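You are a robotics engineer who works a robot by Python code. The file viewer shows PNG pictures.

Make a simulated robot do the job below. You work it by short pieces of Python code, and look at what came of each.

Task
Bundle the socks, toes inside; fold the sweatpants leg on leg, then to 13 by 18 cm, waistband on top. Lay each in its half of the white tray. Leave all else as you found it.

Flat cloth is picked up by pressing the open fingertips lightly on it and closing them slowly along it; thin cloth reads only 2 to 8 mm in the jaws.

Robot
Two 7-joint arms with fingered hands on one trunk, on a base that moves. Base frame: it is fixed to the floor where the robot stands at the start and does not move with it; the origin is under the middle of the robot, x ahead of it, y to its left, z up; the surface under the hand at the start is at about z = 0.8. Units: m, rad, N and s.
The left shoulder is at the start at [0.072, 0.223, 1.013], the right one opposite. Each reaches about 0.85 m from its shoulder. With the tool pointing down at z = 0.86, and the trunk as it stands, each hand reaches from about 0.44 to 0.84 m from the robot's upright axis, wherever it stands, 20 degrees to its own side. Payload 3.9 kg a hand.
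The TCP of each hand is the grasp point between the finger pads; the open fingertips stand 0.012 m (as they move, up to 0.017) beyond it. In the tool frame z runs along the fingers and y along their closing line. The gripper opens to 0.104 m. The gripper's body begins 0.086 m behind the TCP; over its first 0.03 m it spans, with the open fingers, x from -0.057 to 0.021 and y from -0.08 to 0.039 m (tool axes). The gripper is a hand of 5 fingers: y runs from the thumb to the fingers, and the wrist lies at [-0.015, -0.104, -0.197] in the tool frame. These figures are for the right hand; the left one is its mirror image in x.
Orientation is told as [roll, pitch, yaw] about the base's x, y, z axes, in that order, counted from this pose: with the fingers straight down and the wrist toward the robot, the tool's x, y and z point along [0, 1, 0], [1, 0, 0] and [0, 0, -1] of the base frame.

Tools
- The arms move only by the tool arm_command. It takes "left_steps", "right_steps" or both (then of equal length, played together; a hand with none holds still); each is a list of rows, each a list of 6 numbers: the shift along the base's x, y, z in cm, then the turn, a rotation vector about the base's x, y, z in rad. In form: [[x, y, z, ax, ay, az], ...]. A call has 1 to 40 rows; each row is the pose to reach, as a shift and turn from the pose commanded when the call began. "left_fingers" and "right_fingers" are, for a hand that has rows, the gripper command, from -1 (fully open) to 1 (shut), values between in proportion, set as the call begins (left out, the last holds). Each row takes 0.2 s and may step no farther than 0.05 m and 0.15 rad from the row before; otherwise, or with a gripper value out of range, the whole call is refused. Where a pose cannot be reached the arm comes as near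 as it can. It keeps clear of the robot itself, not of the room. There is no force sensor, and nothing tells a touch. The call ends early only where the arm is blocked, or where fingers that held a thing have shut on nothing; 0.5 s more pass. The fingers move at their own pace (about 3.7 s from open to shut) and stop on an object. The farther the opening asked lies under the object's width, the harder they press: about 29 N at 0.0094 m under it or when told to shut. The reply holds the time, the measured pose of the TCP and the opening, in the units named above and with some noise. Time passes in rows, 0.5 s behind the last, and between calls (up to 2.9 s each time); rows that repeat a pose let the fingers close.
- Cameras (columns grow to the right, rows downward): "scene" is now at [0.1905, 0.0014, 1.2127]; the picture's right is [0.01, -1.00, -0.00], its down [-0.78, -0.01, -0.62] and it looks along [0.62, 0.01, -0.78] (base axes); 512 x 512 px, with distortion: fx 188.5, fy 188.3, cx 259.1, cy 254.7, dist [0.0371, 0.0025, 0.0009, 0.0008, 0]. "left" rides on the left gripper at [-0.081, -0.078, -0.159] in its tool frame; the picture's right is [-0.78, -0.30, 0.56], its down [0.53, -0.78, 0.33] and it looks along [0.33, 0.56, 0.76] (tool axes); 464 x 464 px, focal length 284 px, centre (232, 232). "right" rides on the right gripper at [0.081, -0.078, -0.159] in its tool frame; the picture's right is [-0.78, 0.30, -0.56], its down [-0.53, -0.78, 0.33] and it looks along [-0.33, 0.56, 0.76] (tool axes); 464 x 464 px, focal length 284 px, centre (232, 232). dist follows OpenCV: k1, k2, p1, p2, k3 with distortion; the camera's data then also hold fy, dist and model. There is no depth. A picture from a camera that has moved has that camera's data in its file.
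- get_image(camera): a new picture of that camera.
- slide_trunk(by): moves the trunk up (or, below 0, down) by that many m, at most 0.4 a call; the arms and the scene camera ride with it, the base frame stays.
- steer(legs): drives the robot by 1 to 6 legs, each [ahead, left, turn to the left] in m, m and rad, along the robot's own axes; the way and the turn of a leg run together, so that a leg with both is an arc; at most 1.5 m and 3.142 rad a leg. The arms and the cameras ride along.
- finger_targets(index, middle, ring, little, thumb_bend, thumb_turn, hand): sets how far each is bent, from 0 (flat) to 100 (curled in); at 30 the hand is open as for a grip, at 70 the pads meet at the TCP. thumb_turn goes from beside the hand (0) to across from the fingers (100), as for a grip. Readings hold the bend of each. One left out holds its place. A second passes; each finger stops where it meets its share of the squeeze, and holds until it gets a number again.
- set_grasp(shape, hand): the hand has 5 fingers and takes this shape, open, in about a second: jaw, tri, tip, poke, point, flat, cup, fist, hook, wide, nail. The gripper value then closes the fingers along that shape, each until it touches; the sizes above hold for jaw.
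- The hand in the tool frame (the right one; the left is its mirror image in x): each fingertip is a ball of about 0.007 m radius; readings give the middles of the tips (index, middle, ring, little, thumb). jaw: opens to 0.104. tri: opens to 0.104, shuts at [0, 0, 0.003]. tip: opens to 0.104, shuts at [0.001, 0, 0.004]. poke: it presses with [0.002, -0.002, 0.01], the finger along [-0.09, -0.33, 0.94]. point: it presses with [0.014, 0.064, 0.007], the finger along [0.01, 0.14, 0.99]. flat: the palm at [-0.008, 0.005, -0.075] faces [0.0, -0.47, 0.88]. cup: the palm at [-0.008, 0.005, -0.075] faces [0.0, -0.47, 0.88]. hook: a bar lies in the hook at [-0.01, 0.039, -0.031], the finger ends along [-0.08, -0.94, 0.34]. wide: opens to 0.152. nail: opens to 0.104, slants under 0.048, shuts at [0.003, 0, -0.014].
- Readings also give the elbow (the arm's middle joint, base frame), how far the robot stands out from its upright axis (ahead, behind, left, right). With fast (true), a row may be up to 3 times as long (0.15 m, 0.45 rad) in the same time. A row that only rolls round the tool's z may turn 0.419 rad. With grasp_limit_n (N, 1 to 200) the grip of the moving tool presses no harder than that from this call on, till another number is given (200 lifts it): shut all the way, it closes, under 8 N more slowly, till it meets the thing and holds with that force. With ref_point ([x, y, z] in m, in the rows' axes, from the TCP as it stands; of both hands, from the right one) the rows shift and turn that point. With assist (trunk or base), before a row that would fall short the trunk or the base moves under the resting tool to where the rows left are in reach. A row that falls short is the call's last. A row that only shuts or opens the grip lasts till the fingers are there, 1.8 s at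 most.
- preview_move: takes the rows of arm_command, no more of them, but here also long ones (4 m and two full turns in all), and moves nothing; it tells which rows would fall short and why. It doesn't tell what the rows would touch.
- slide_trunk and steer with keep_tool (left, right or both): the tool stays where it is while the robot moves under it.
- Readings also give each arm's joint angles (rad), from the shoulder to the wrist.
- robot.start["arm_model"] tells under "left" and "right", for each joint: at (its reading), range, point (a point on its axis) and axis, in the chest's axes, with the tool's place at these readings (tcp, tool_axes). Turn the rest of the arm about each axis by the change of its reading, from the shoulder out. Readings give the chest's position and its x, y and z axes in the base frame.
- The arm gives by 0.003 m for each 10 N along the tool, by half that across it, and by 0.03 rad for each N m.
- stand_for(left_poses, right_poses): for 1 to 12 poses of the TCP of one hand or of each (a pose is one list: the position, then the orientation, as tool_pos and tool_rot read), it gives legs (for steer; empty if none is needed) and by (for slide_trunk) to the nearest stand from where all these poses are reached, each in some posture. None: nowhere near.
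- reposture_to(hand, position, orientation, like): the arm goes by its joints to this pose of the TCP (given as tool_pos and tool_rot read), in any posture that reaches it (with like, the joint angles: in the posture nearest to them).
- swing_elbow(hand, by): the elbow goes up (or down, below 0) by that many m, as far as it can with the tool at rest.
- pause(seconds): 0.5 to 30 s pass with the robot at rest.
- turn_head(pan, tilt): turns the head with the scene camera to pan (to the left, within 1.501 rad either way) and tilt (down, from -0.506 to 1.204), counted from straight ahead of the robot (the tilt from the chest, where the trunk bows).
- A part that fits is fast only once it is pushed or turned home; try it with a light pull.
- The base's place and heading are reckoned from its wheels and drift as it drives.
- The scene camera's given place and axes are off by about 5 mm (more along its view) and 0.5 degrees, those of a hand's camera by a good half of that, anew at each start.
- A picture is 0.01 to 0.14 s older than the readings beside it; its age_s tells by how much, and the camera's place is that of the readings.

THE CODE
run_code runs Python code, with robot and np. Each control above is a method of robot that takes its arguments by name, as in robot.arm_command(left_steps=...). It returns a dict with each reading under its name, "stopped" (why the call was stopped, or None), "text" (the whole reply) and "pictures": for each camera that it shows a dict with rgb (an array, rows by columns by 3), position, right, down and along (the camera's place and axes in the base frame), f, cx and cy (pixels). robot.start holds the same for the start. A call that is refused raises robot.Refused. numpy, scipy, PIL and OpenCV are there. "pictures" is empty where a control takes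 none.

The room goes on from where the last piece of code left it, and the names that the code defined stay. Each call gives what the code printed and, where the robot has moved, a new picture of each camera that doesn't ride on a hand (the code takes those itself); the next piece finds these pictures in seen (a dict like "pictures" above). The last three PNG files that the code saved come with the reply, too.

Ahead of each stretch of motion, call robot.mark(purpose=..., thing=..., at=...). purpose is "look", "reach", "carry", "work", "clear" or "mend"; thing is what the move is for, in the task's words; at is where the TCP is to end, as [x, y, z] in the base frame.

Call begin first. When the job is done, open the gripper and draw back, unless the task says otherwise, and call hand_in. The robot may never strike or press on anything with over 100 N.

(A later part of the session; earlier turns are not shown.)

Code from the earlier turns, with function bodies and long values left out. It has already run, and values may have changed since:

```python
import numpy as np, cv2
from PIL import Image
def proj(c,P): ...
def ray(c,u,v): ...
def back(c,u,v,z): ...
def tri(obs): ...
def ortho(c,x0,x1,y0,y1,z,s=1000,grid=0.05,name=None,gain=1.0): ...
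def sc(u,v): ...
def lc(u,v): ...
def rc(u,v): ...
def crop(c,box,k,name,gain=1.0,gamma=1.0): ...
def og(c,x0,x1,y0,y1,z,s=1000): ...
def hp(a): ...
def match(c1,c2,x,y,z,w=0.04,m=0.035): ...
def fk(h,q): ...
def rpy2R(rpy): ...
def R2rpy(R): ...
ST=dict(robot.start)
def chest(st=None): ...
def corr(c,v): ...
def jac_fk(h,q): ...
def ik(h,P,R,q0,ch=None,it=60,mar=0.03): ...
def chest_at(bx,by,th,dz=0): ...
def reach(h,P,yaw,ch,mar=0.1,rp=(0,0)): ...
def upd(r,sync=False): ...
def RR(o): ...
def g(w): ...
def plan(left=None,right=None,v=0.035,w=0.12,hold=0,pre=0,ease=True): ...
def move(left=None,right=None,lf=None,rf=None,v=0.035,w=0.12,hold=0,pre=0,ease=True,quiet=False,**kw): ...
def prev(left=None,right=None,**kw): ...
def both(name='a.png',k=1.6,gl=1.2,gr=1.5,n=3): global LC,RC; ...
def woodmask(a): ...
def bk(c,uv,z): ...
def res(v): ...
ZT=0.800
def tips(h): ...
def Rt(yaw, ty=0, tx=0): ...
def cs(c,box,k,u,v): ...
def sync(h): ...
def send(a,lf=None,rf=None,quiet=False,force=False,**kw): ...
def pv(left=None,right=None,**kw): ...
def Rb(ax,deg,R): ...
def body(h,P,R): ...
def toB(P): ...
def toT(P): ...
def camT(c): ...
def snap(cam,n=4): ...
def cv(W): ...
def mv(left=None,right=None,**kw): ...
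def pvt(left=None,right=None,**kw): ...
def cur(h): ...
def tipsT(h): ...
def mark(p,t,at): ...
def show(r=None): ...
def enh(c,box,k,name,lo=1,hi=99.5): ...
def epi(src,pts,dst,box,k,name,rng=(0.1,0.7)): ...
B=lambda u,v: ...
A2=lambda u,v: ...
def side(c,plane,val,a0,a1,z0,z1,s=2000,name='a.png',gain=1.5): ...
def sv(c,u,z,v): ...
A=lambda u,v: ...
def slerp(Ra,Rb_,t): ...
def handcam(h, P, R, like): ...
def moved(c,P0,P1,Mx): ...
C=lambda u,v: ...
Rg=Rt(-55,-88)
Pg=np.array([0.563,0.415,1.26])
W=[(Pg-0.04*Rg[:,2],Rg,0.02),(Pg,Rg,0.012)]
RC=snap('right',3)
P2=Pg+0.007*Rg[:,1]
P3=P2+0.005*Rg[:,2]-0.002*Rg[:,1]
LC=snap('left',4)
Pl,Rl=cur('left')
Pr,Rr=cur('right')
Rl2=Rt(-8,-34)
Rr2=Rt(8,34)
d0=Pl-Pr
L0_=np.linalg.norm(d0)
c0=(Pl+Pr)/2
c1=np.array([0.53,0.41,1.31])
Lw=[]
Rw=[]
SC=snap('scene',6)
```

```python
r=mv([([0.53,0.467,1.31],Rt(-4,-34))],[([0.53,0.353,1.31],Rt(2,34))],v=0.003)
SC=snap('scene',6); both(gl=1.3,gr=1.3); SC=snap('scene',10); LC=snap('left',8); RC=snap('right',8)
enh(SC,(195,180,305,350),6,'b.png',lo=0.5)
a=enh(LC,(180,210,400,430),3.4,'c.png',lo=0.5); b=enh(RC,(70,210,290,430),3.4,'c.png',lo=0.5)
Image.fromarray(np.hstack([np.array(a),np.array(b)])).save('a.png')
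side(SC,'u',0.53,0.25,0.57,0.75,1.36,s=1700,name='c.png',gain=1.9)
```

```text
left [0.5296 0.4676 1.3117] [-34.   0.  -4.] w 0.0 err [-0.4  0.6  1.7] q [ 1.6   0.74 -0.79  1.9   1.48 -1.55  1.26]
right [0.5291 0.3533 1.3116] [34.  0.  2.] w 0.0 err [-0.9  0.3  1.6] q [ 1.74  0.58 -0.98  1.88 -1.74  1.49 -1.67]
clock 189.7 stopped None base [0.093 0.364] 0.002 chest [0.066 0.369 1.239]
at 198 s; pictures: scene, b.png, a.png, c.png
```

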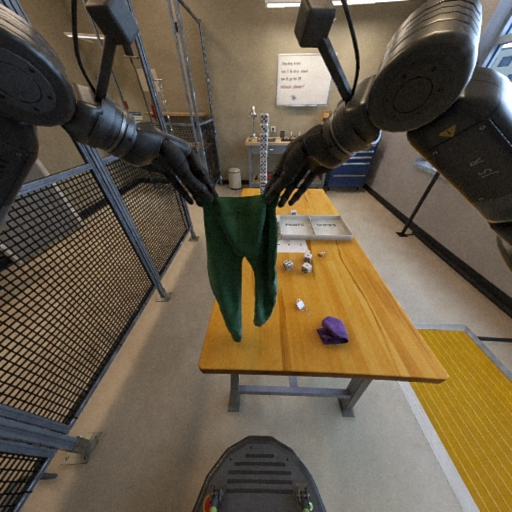

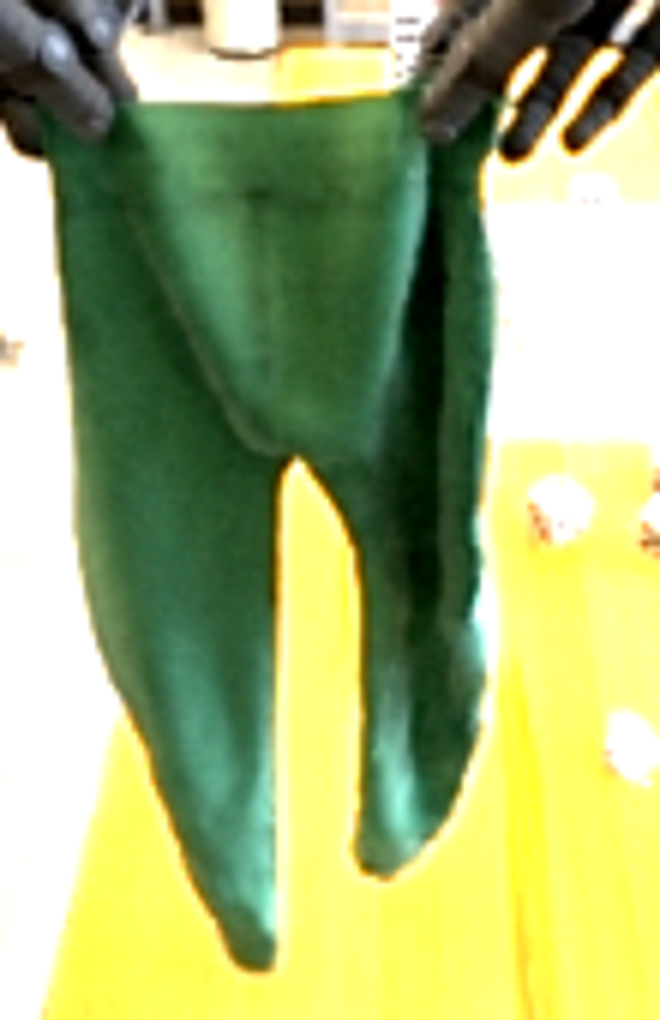

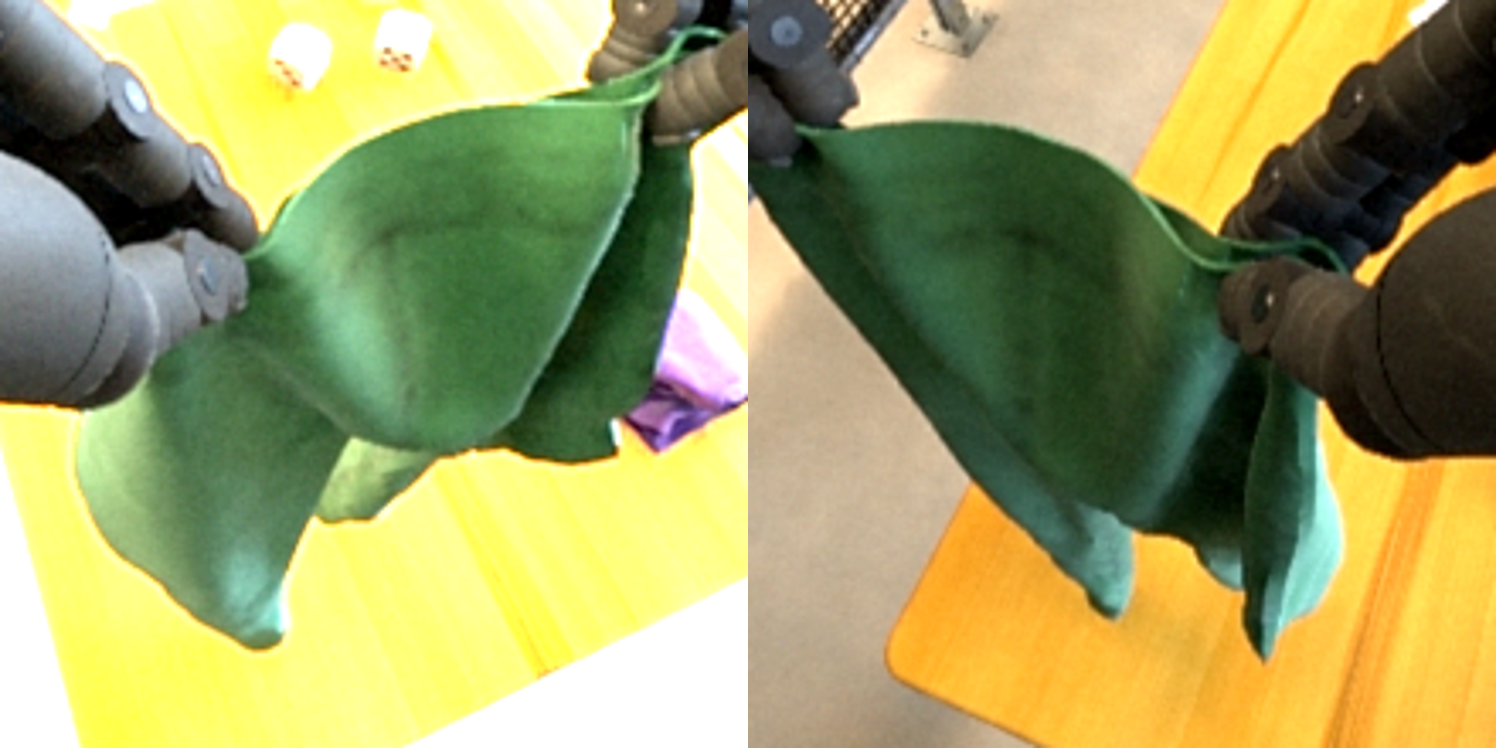

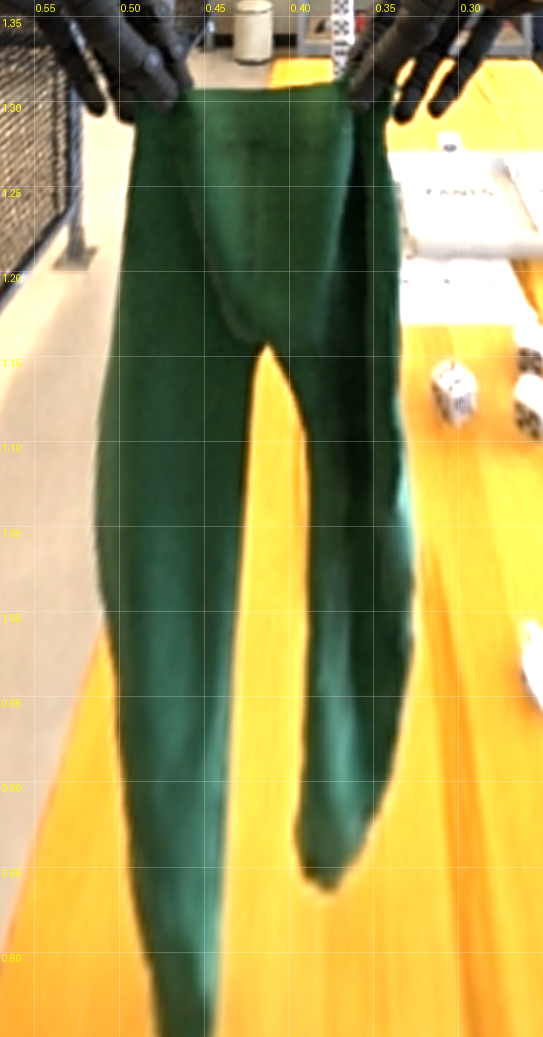

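```python
def pair(pts,vc=0.41,sp=0.121,ty=34,yw=14):
    Lw=[];Rw=[]
    for p in pts:
        u,z=p[:2]; tx=p[2] if len(p)>2 else 0
        Lw.append(([u,vc+sp/2,z],Rb('y',tx,Rt(-yw,-ty)))); Rw.append(([u,vc-sp/2,z],Rb('y',tx,Rt(yw,ty))))
    return Lw,Rw
for u in (0.33,0.36,0.39):
  for z in (1.15,1.05):
    print(u,z,end=' '); pvt(*pair([(u+0.02,1.30),(u,z),(u+0.1,z-0.1),(0.62,0.90)]),v=0.045)
for u in (0.7,0.74,0.78): print(u,end=' '); pvt(*pair([(0.6,0.95),(u,0.86)]),v=0.045)
A=lambda u,v: cs(SC,(195,180),6,u,v); C=lambda u,v: cs(LC,(180,210),3.4,u,v); B=lambda u,v: cs(RC,(70,210),3.4,u-748,v)
print(tri([A(255,968),C(265,648),B(1110,617)])); print(tri([A(375,876),C(330,520)]))
```

```text
0.33 1.15 22 rows: left hand would fall short: row 8, 9, 10, 11, 12, 13, 14, 15, 16 (row 8: joint 4 at its end (1 is at the shoulder); short by 0.011 m and 0.0 rad; another posture of the arm reaches the last pose; with assist the robot looks for a place from which the rows are in reach)
0.33 1.05 23 rows: left hand would fall short: row 9, 10, 11, 12, 13, 14, 15, 16, 17, 18, 19 (row 9: joint 4 at its end (1 is at the shoulder); short by 0.04 m and 0.0 rad; another posture of the arm reaches the last pose; with assist the robot looks for a place from which the rows are in reach)
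0.36 1.15 19 rows: left hand would fall short: row 8, 9, 10, 11 (row 8: joint 4 at its end (1 is at the shoulder); short by 0.044 m and 0.0 rad; another posture of the arm reaches the last pose; with assist the robot looks for a place from which the rows are in reach)
0.36 1.05 21 rows: left hand would fall short: row 8, 9, 10, 11, 12, 13, 14, 15 (row 8: joint 4 at its end (1 is at the shoulder); short by 0.007 m and 0.0 rad; another posture of the arm reaches the last pose; with assist the robot looks for a place from which the rows are in reach)
0.39 1.15 17 rows: left hand would fall short: row 8 (row 8: joint 4 at its end (1 is at the shoulder); short by 0.034 m and 0.0 rad; another posture of the arm reaches the last pose; with assist the robot looks for a place from which the rows are in reach)
0.39 1.05 19 rows: left hand would fall short: row 9, 10, 11, 12 (row 9: joint 4 at its end (1 is at the shoulder); short by 0.047 m and 0.0 rad; another posture of the arm reaches the last pose; with assist the robot looks for a place from which the rows are in reach)
0.7 13 rows: every row is in reach
0.74 15 rows: every row is in reach
0.78 16 rows: left hand would fall short: row 16 (row 16: the arm is stretched; short by 0.012 m and 0.0 rad; the last pose is in reach with the trunk moved by -0.15 m; with assist the robot looks for a place from which the rows are in reach)
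(array([0.4843612 , 0.44585949, 0.82113238]), [array([1. , 0.2]), array([0.4, 1. ]), array([-1.1, -1.8])])
(array([0.53285137, 0.38192991, 0.83648505]), [array([ 0.2, -0.1]), array([-0.3,  0.3])])
at 198 s; pictures: scene
```

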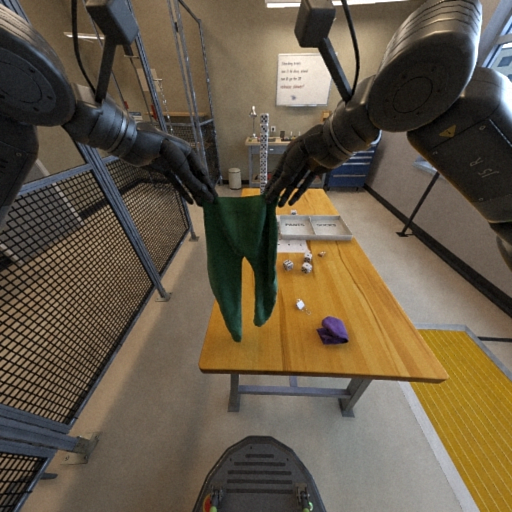

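```python
for u,z,tx in ((0.37,1.17,20),(0.36,1.15,25),(0.37,1.10,25),(0.35,1.1,35),(0.38,1.15,15)):
    print(u,z,tx,end=' '); pvt(*pair([(u+0.03,1.315,tx*0.8),(u,1.27,tx),(u,z,tx),(u+0.1,z-0.1,tx),(0.62,0.90,10)]),v=0.04)
print(body('left',*pair([(0.36,1.27,25)])[0][0]))
```

```text
0.37 1.17 20 18 rows: every row is in reach
0.36 1.15 25 18 rows: every row is in reach
0.37 1.1 25 19 rows: every row is in reach
0.35 1.1 35 20 rows: every row is in reach
0.38 1.15 15 18 rows: every row is in reach
{'wrist': [0.361, 0.615, 1.441], 'cam': [0.371, 0.51, 1.46], 'knI': [0.434, 0.478, 1.314], 'knL': [0.425, 0.545, 1.268], 'pipI': [0.422, 0.463, 1.284], 'pipL': [0.416, 0.523, 1.249], 'thb': [0.339, 0.522, 1.359], 'ring': [0.363, 0.492, 1.251], 'little': [0.368, 0.51, 1.251]}
at 198 s; pictures: scene
```

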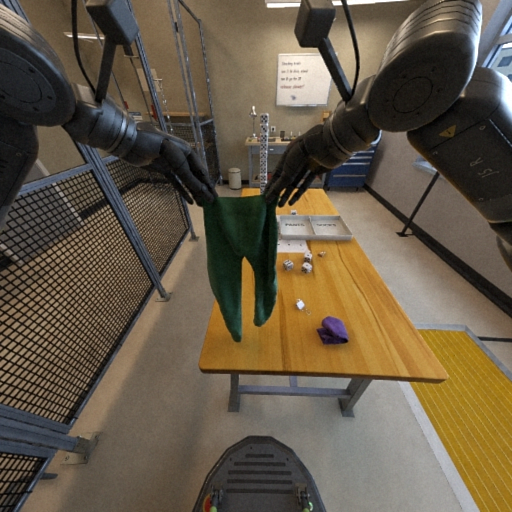

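```python
P1=[(0.47,1.325,10),(0.385,1.32,24),(0.36,1.25,28),(0.36,1.08,28),(0.385,0.98,26),(0.47,0.91,20),(0.60,0.875,10)]
Lw,Rw=pair(P1)
pvt(Lw,Rw,v=0.028)
mark('work','sweatpants',Rw[-1][0])
r=mv(Lw,Rw,v=0.028)
SC=snap('scene',6); both(gl=1.3,gr=1.3)
enh(SC,(180,270,320,440),6,'b.png',lo=0.5)
```

```text
28 rows: every row is in reach
left [0.5989 0.4711 0.876 ] [-37.  10. -14.] w 0.0 err [-1.1  0.6  1. ] q [ 0.8   0.66 -0.99  1.48  1.32 -0.87  0.54]
right [0.5988 0.3496 0.8766] [36. 10. 14.] w 0.0 err [-1.2  0.1  1.6] q [ 0.97  0.56 -1.27  1.47 -1.9   0.75 -2.34]
clock 204.7 stopped None base [0.093 0.364] 0.002 chest [0.066 0.369 1.239]
at 211 s; pictures: scene, a.png, b.png
```

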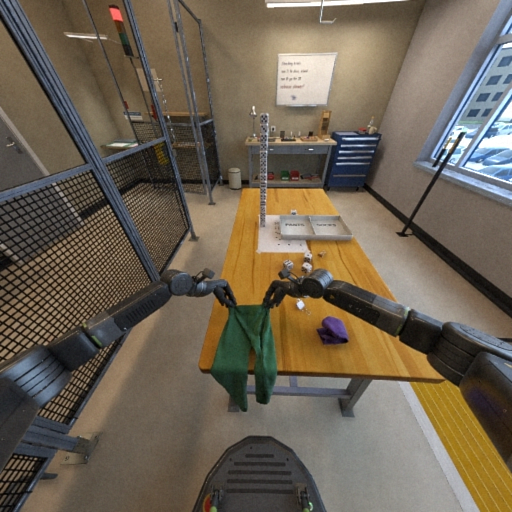

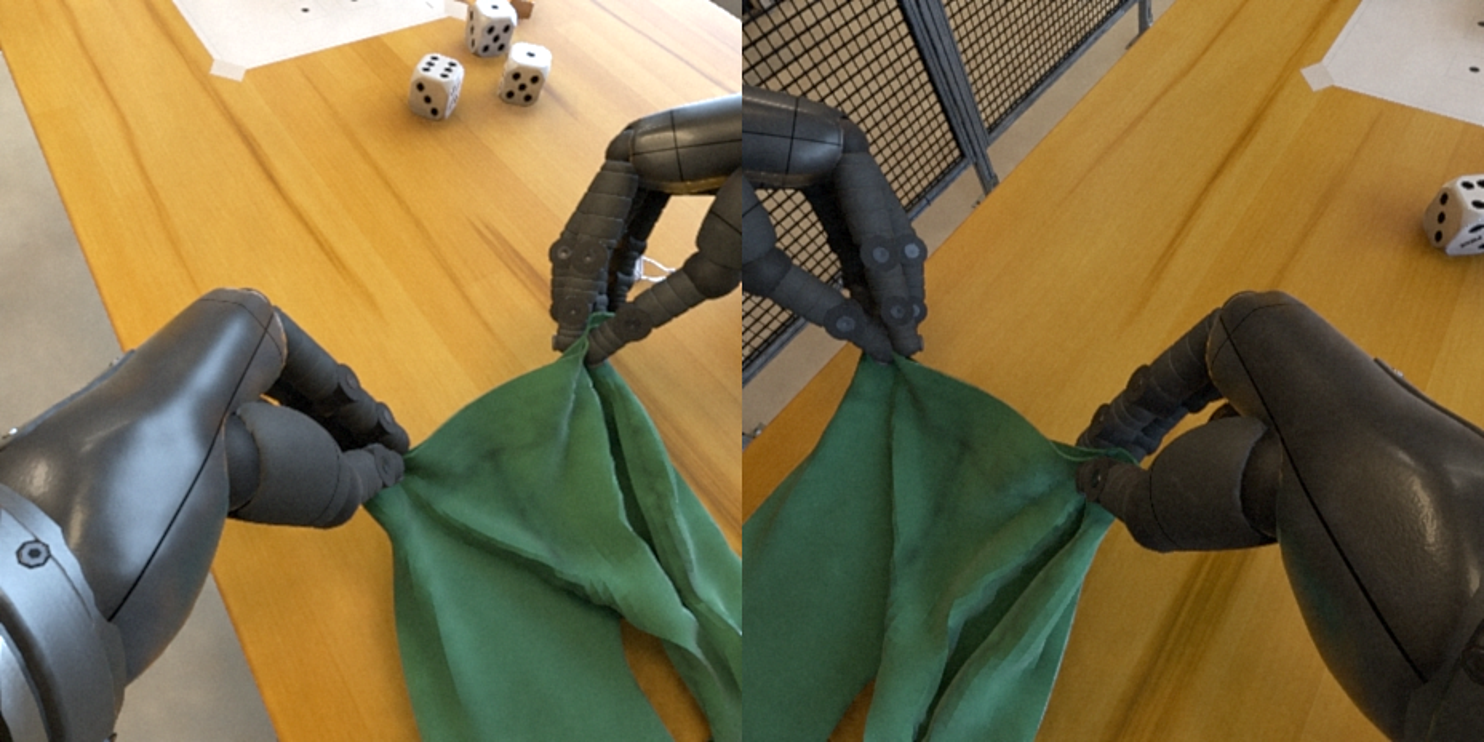

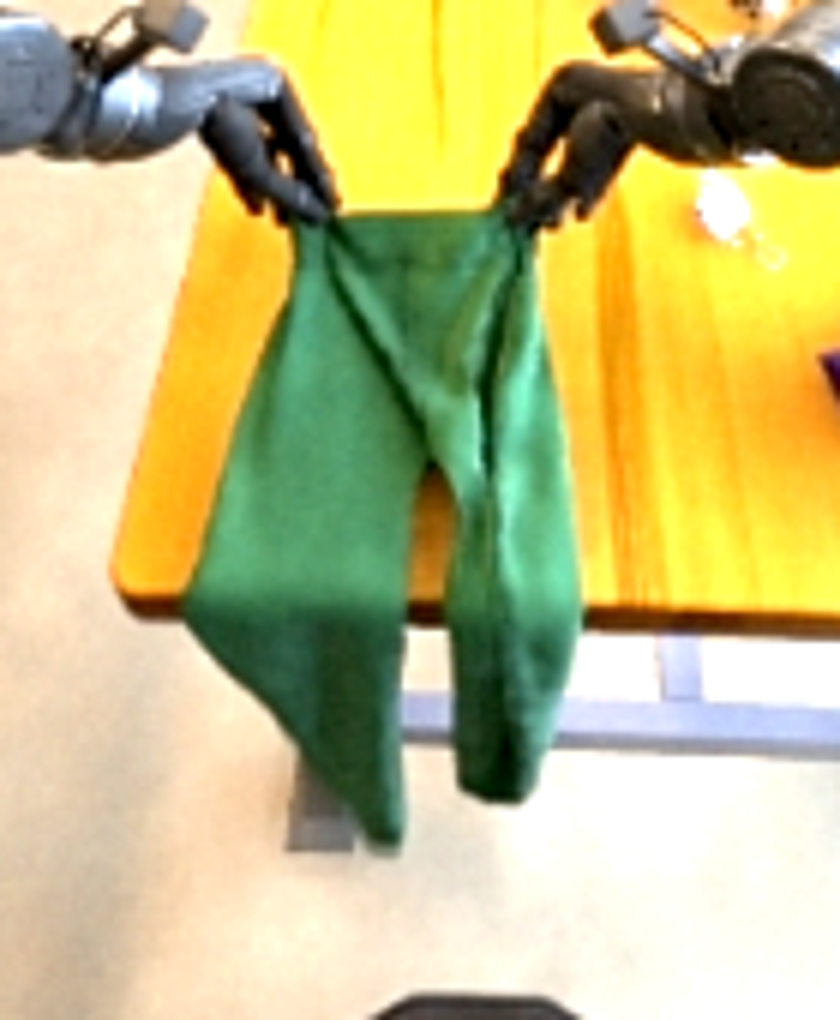

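```python
mark('work','sweatpants',[0.915,0.35,0.835])
r=robot.slide_trunk(by=-0.17,keep_tool='both'); upd(r,True); show(r); print(ST['chest axes'])
r=robot.steer(legs=[[0.07,0,0]]); upd(r,True); show(r)
for u in (0.88,0.90,0.92):
    print(u,end=' '); pvt(*pair([(0.78,0.86,3),(u,0.838,-5)]),v=0.022)
```

```text
left [0.5985 0.4712 0.8769] [-36.  10. -14.] w 0.0 err [0. 0. 0.] q [ 1.15  0.8  -0.86  1.86  1.38 -1.19  0.87]
right [0.5984 0.3498 0.8772] [36. 10. 14.] w 0.0 err [0. 0. 0.] q [ 1.33  0.68 -1.12  1.85 -1.86  1.1  -2.04]
clock 214.3 stopped None base [0.093 0.364] 0.002 chest [0.108 0.369 1.067]
[[0.9497, -0.2725, -0.1545], [0.2758, 0.9612, -0.0003], [0.1486, -0.0423, 0.988]]
left [0.6674 0.4722 0.8769] [-36.  10. -14.] w 0.0 err [0. 0. 0.] q [ 1.15  0.8  -0.86  1.86  1.38 -1.19  0.87]
right [0.6675 0.3506 0.8774] [36. 10. 14.] w 0.0 err [0. 0. 0.] q [ 1.33  0.68 -1.12  1.85 -1.86  1.1  -2.04]
clock 216.3 stopped None base [0.163 0.373] 0.013 chest [0.178 0.37  1.067]
0.88 11 rows: every row is in reach
0.9 12 rows: every row is in reach
0.92 13 rows: right hand would fall short: row 12, 13 (row 12: joint 7 at its end (1 is at the shoulder); short by 0.003 m and 0.0 rad; another posture of the arm reaches the last pose; with assist the robot looks for a place from which the rows are in reach)
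at 218 s; pictures: scene
```

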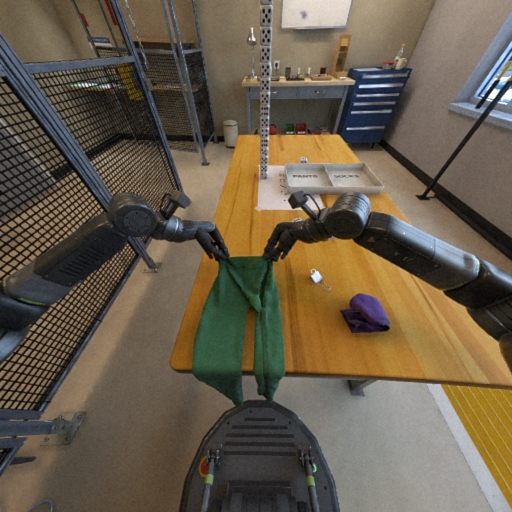

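```python
Lw,Rw=pair([(0.80,0.862,3),(0.89,0.85,-3),(0.925,0.834,-5)],vc=0.412,yw=4,ty=31)
print(body('right',*Rw[1])); print(body('right',*Rw[2]))
pvt(Lw,Rw,v=0.022)
r=mv(Lw,Rw,v=0.022)
SC=snap('scene',6); both(gl=1.3,gr=1.3)
ortho(SC,0.36,1.0,0.15,0.62,ZT+0.004,s=1700,name='b.png',gain=1.4)
```

```text
{'wrist': [0.786, 0.23, 1.006], 'cam': [0.804, 0.334, 1.024], 'knI': [0.932, 0.339, 0.925], 'knL': [0.934, 0.269, 0.882], 'pipI': [0.938, 0.352, 0.892], 'pipL': [0.939, 0.29, 0.86], 'thb': [0.821, 0.314, 0.92], 'ring': [0.897, 0.328, 0.836], 'little': [0.899, 0.309, 0.839]}
{'wrist': [0.816, 0.23, 0.986], 'cam': [0.833, 0.334, 1.005], 'knI': [0.964, 0.339, 0.91], 'knL': [0.968, 0.269, 0.868], 'pipI': [0.971, 0.352, 0.877], 'pipL': [0.974, 0.29, 0.846], 'thb': [0.853, 0.314, 0.902], 'ring': [0.933, 0.328, 0.82], 'little': [0.934, 0.309, 0.823]}
13 rows: every row is in reach
left [0.9258 0.4729 0.833 ] [-31.  -5.  -4.] w 0.0 err [ 0.8  0.4 -1. ] q [ 1.38  0.27 -0.88  0.73  1.24 -0.85  0.28]
right [0.9264 0.3513 0.8335] [31. -5.  4.] w 0.0 err [ 1.4 -0.2 -0.5] q [ 1.46  0.17 -1.12  0.69 -1.86  0.74 -2.67]
clock 224.8 stopped None base [0.163 0.373] 0.013 chest [0.179 0.37  1.067]
at 231 s; pictures: scene, a.png, b.png
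```

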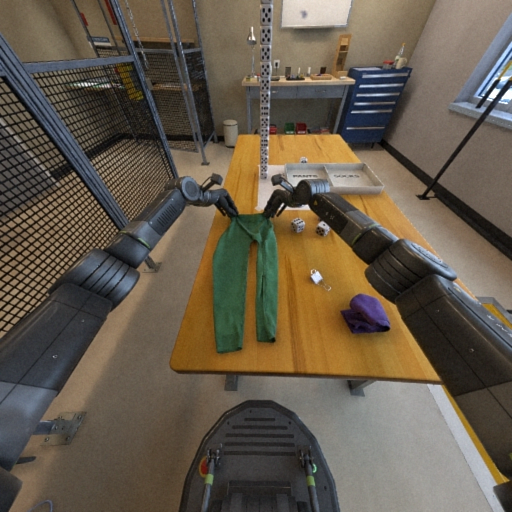

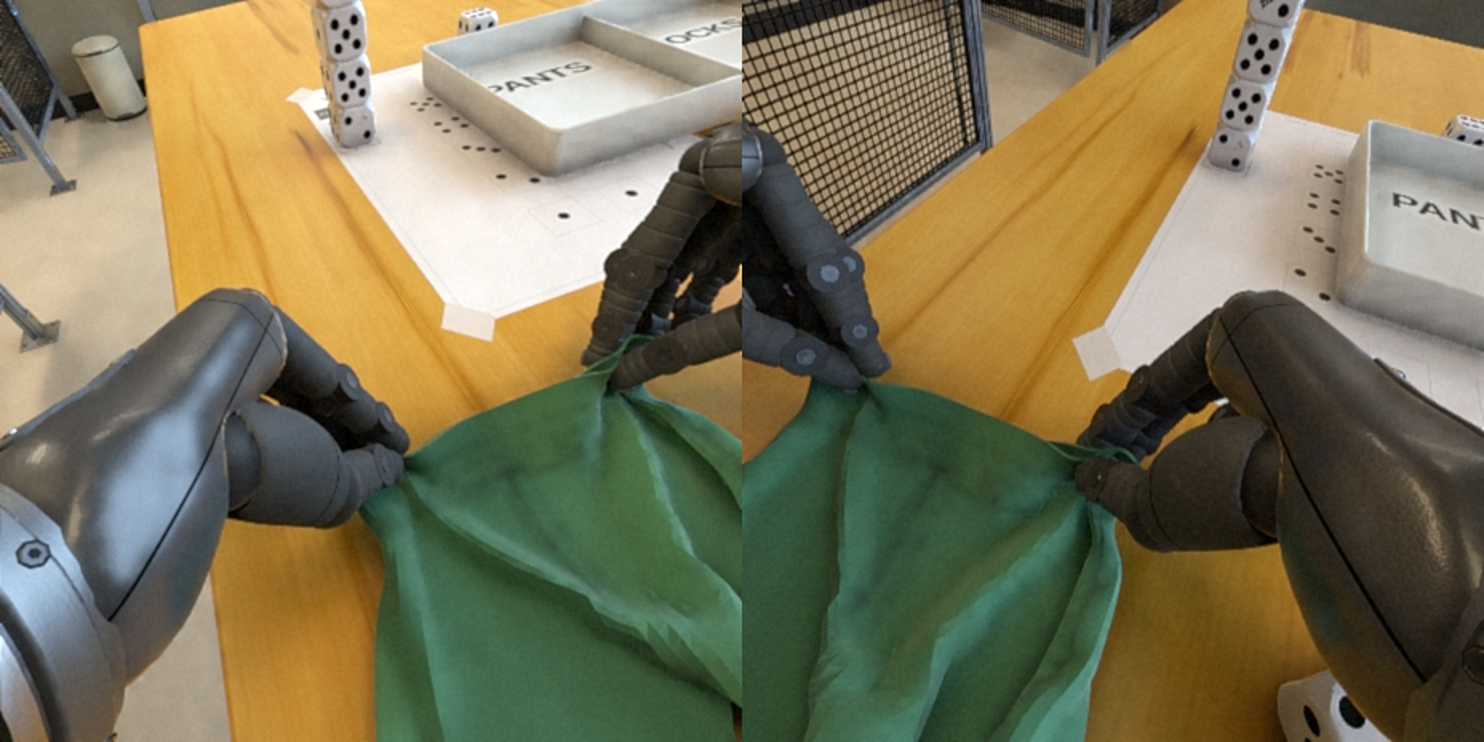

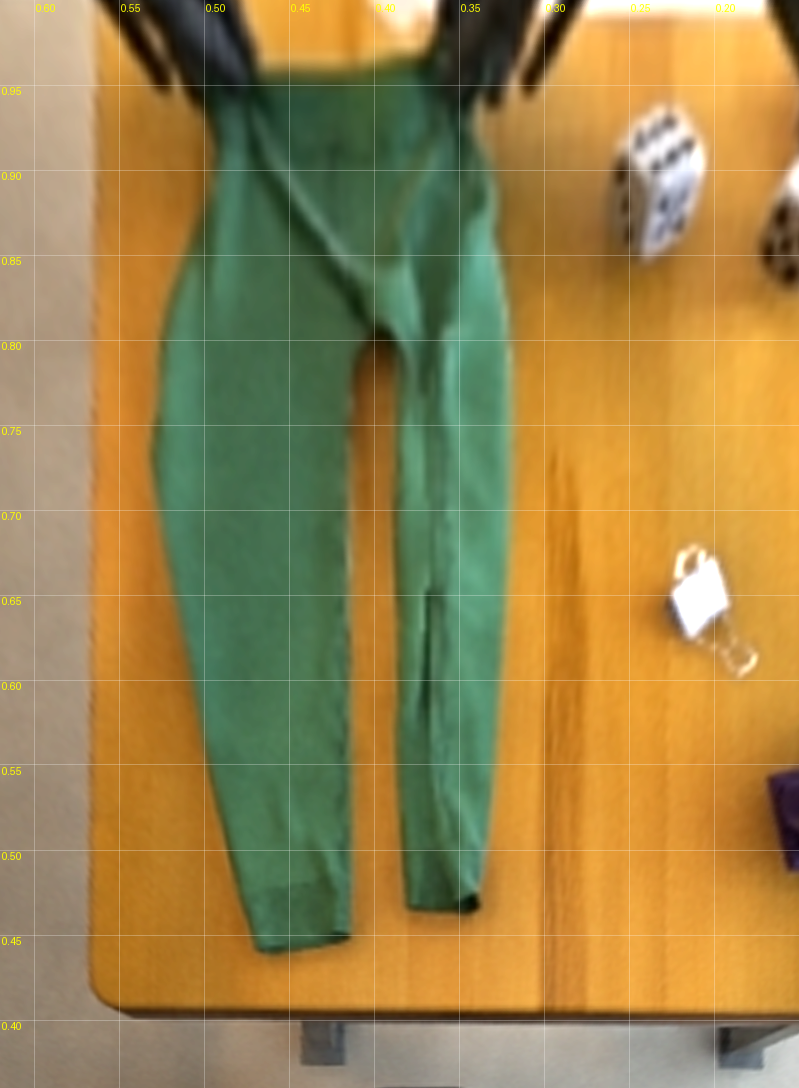

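```python
Pl,Rl=cur('left'); Pr,Rr=cur('right')
Lw=[(Pl+[0.003,0.001,0],Rl,0.0008),(Pl+[0.0,0.015,0.04],Rl,0.016),([0.80,0.51,0.95],Rt(-15,-15))]
Rw=[(Pr+[0.003,-0.001,0],Rr,0.0008),(Pr+[0.0,-0.012,0.04],Rr,0.016),([0.76,0.29,0.95],Rt(10,10))]
mark('clear','sweatpants',Rw[-1][0])
r=mv(Lw,Rw,lf=0.036,rf=0.036)
SC=snap('scene',6); both(gl=1.3,gr=1.3)
ortho(SC,0.36,1.0,0.15,0.62,ZT+0.004,s=1700,name='b.png',gain=1.4)
```

```text
left [0.8007 0.5098 0.9496] [-15.   0. -15.] w 0.0367 err [ 0.7 -0.2 -0.4] q [ 1.5   0.58 -0.95  1.41  1.21 -1.33  0.52]
right [0.7603 0.2908 0.9504] [10.  0. 10.] w 0.0372 err [0.3 0.8 0.4] q [ 1.66  0.58 -1.22  1.63 -2.    1.34 -2.23]
clock 236.2 stopped None base [0.163 0.373] 0.013 chest [0.178 0.37  1.068]
at 236 s; pictures: scene, a.png, b.png
```

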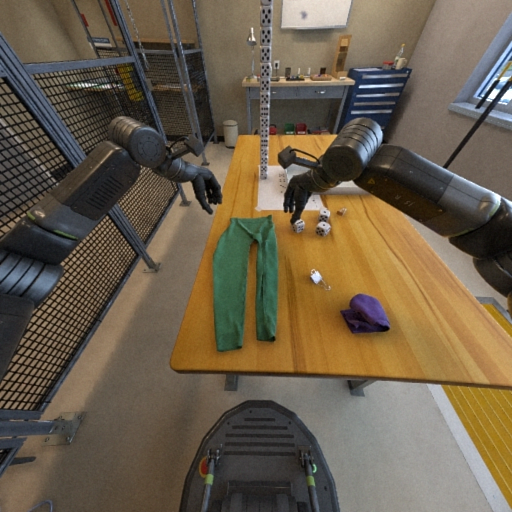

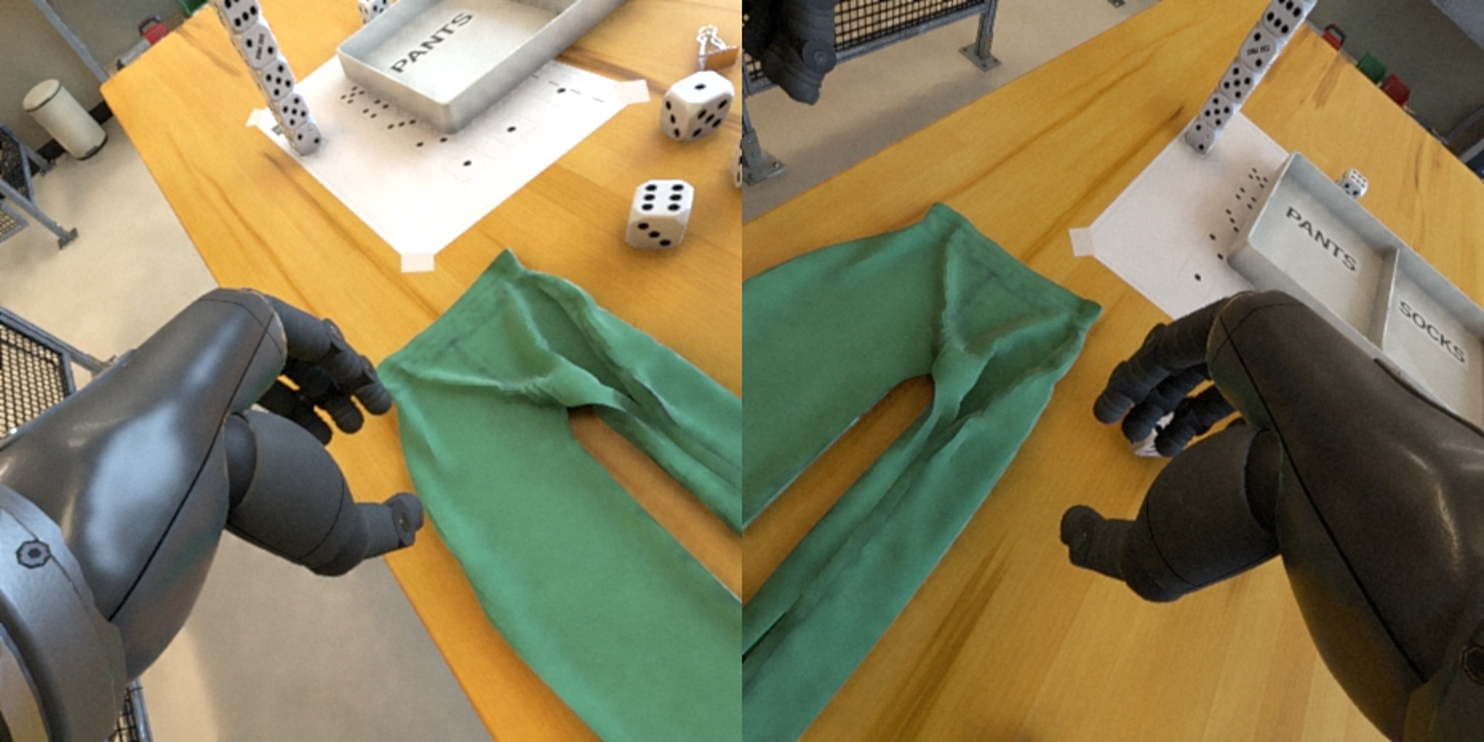

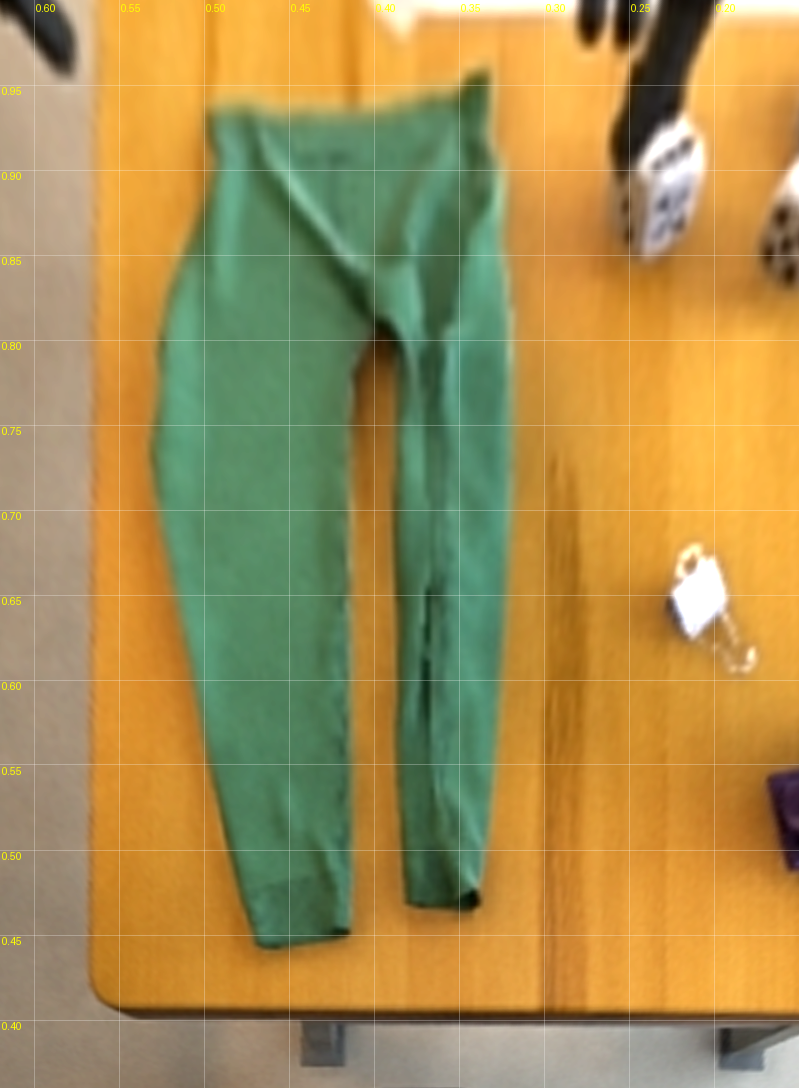

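```python
LC=snap('left',8); RC=snap('right',8)
def ort(c,box,z,s,name,grid=0.02):
    im=ortho(c,*box,z,s=s,grid=0); a=np.array(im).astype(float); m=(a[...,1]>a[...,0]*1.15)&(a[...,1]>25)
    l,h=np.percentile(a[...,1][m],[0.5,99.8]) if m.sum()>50 else (0,255)
    c2=dict(c); c2['rgb']=(np.clip((c['rgb']-l*0.6)/(h*1.08-l*0.6),0,1)*255).astype(np.uint8)
    return ortho(c2,*box,z,s=s,grid=grid,name=name)
ort(RC,(0.6,0.97,0.27,0.56),ZT+0.008,2900,'a.png',0.05); ort(LC,(0.6,0.97,0.27,0.56),ZT+0.008,2900,'b.png',0.05)
```

```text
at 236 s; pictures: a.png, b.png
```

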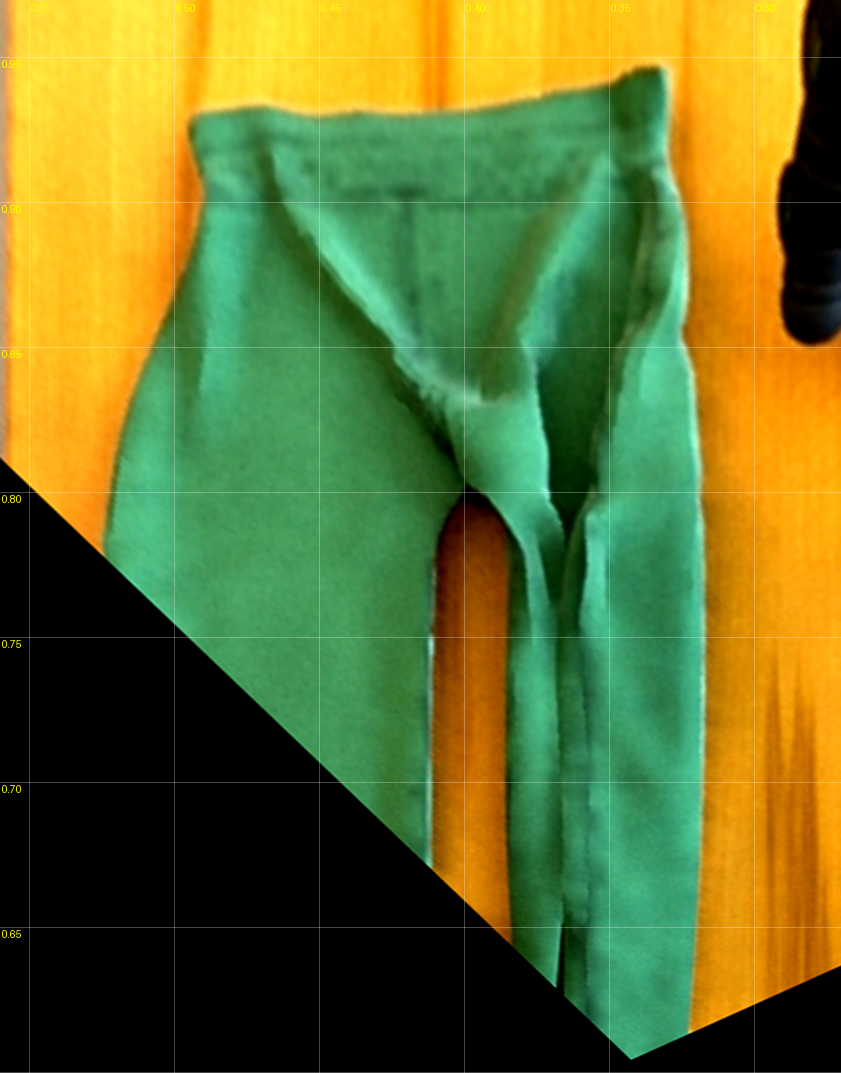

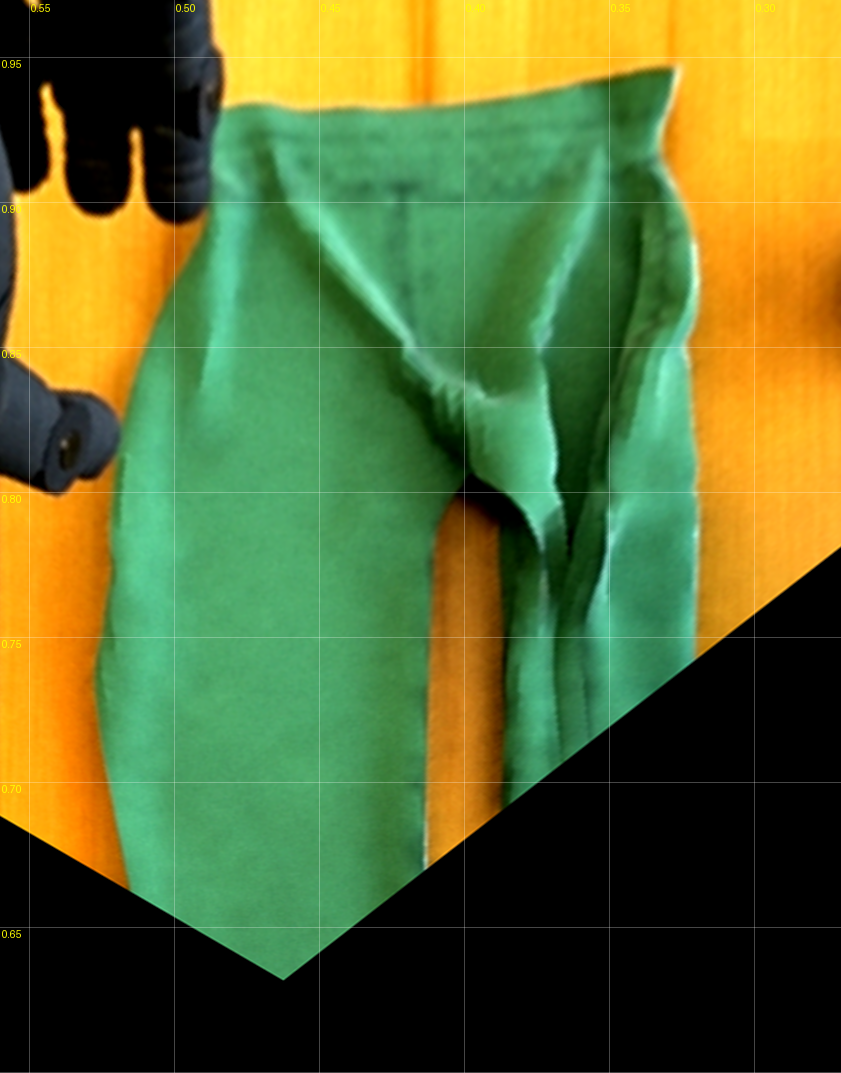

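```python
Pg=np.array([0.803,0.3495,0.8234]); Rg=Rt(-80,0,-22)
Lw=[([0.80,0.40,0.90],Rt(-62,-4,-16)),(Pg+[0,0.004,0.035],Rg),(Pg,Rg,0.011)]
Rw=[([0.62,0.24,0.95],Rt(25,5)),([0.55,0.235,0.94],Rt(35,0)),([0.545,0.235,0.94],Rt(35,0))]
pvt(Lw,Rw)
pvt(Lw+[([0.80,0.32,0.855],Rt(-78,0,-5)),([0.795,0.275,0.825],Rt(-72,0,5))],Rw+[Rw[-1]]*2)
mark('reach','outer edge of the sweatpants leg',Pg)
r=mv(Lw,Rw,lf=0.025)
print(tipsT('left'))
both(gl=1.3,gr=1.3)
```

```text
15 rows: every row is in reach
21 rows: every row is in reach
left [0.8036 0.3494 0.8231] [ -0. -22. -80.] w 0.0269 err [ 0.6 -0.1 -0.3] q [ 1.27  0.19 -0.83  0.89  1.68 -1.14 -1.07]
right [0.5459 0.2354 0.9394] [ 0.  0. 35.] w 0.0372 err [ 0.9  0.4 -0.6] q [ 1.61  1.   -1.12  2.41 -1.8   1.4  -2.34]
clock 240.2 stopped None base [0.163 0.373] 0.013 chest [0.178 0.368 1.067]
[[0.802 0.329 0.827]
 [0.817 0.332 0.827]
 [0.835 0.336 0.83 ]
 [0.849 0.34  0.842]
 [0.8   0.367 0.813]]
at 240 s; pictures: scene, a.png
```

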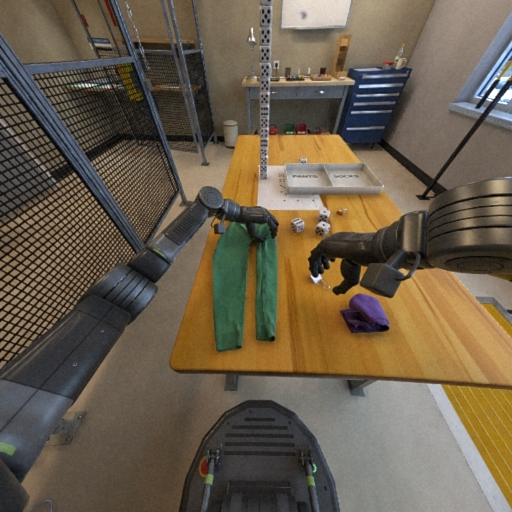

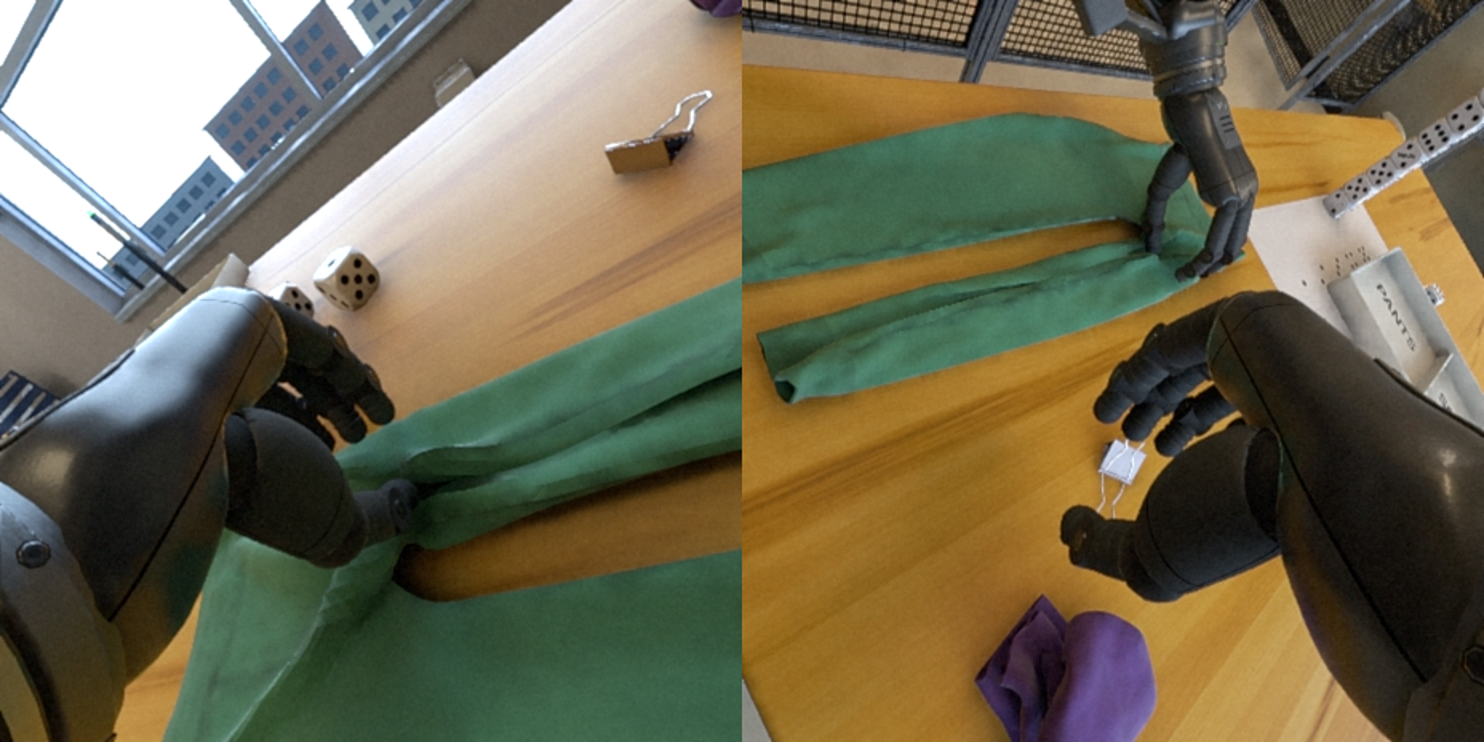

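```python
mark('work','sweatpants',[0.79,0.275,0.828])
W=[([0.803,0.348,0.8215],Rg,0.0005),([0.802,0.335,0.845],Rt(-79,0,-14),0.009),([0.797,0.30,0.85],Rt(-76,0,-2),0.011),([0.79,0.275,0.828],Rt(-73,0,6),0.011)]
r=mv(W,lf=0,ease=False)
SC=snap('scene',6); both(gl=1.3,gr=1.3)
ortho(SC,0.36,1.0,0.15,0.62,ZT+0.004,s=1700,name='b.png',gain=1.4)
```

```text
left [0.7912 0.2753 0.8287] [  0.   6. -73.] w 0.0 err [1.2 0.3 0.7] q [ 1.58 -0.11 -1.25  0.64  1.52 -1.19 -0.62]
right [0.546  0.2355 0.9394] [ 0.  0. 35.] w 0.0372 err [ 1.   0.5 -0.6] q [ 1.62  1.   -1.12  2.41 -1.8   1.41 -2.34]
clock 245.6 stopped None base [0.163 0.373] 0.013 chest [0.178 0.368 1.067]
at 246 s; pictures: scene, a.png, b.png
```

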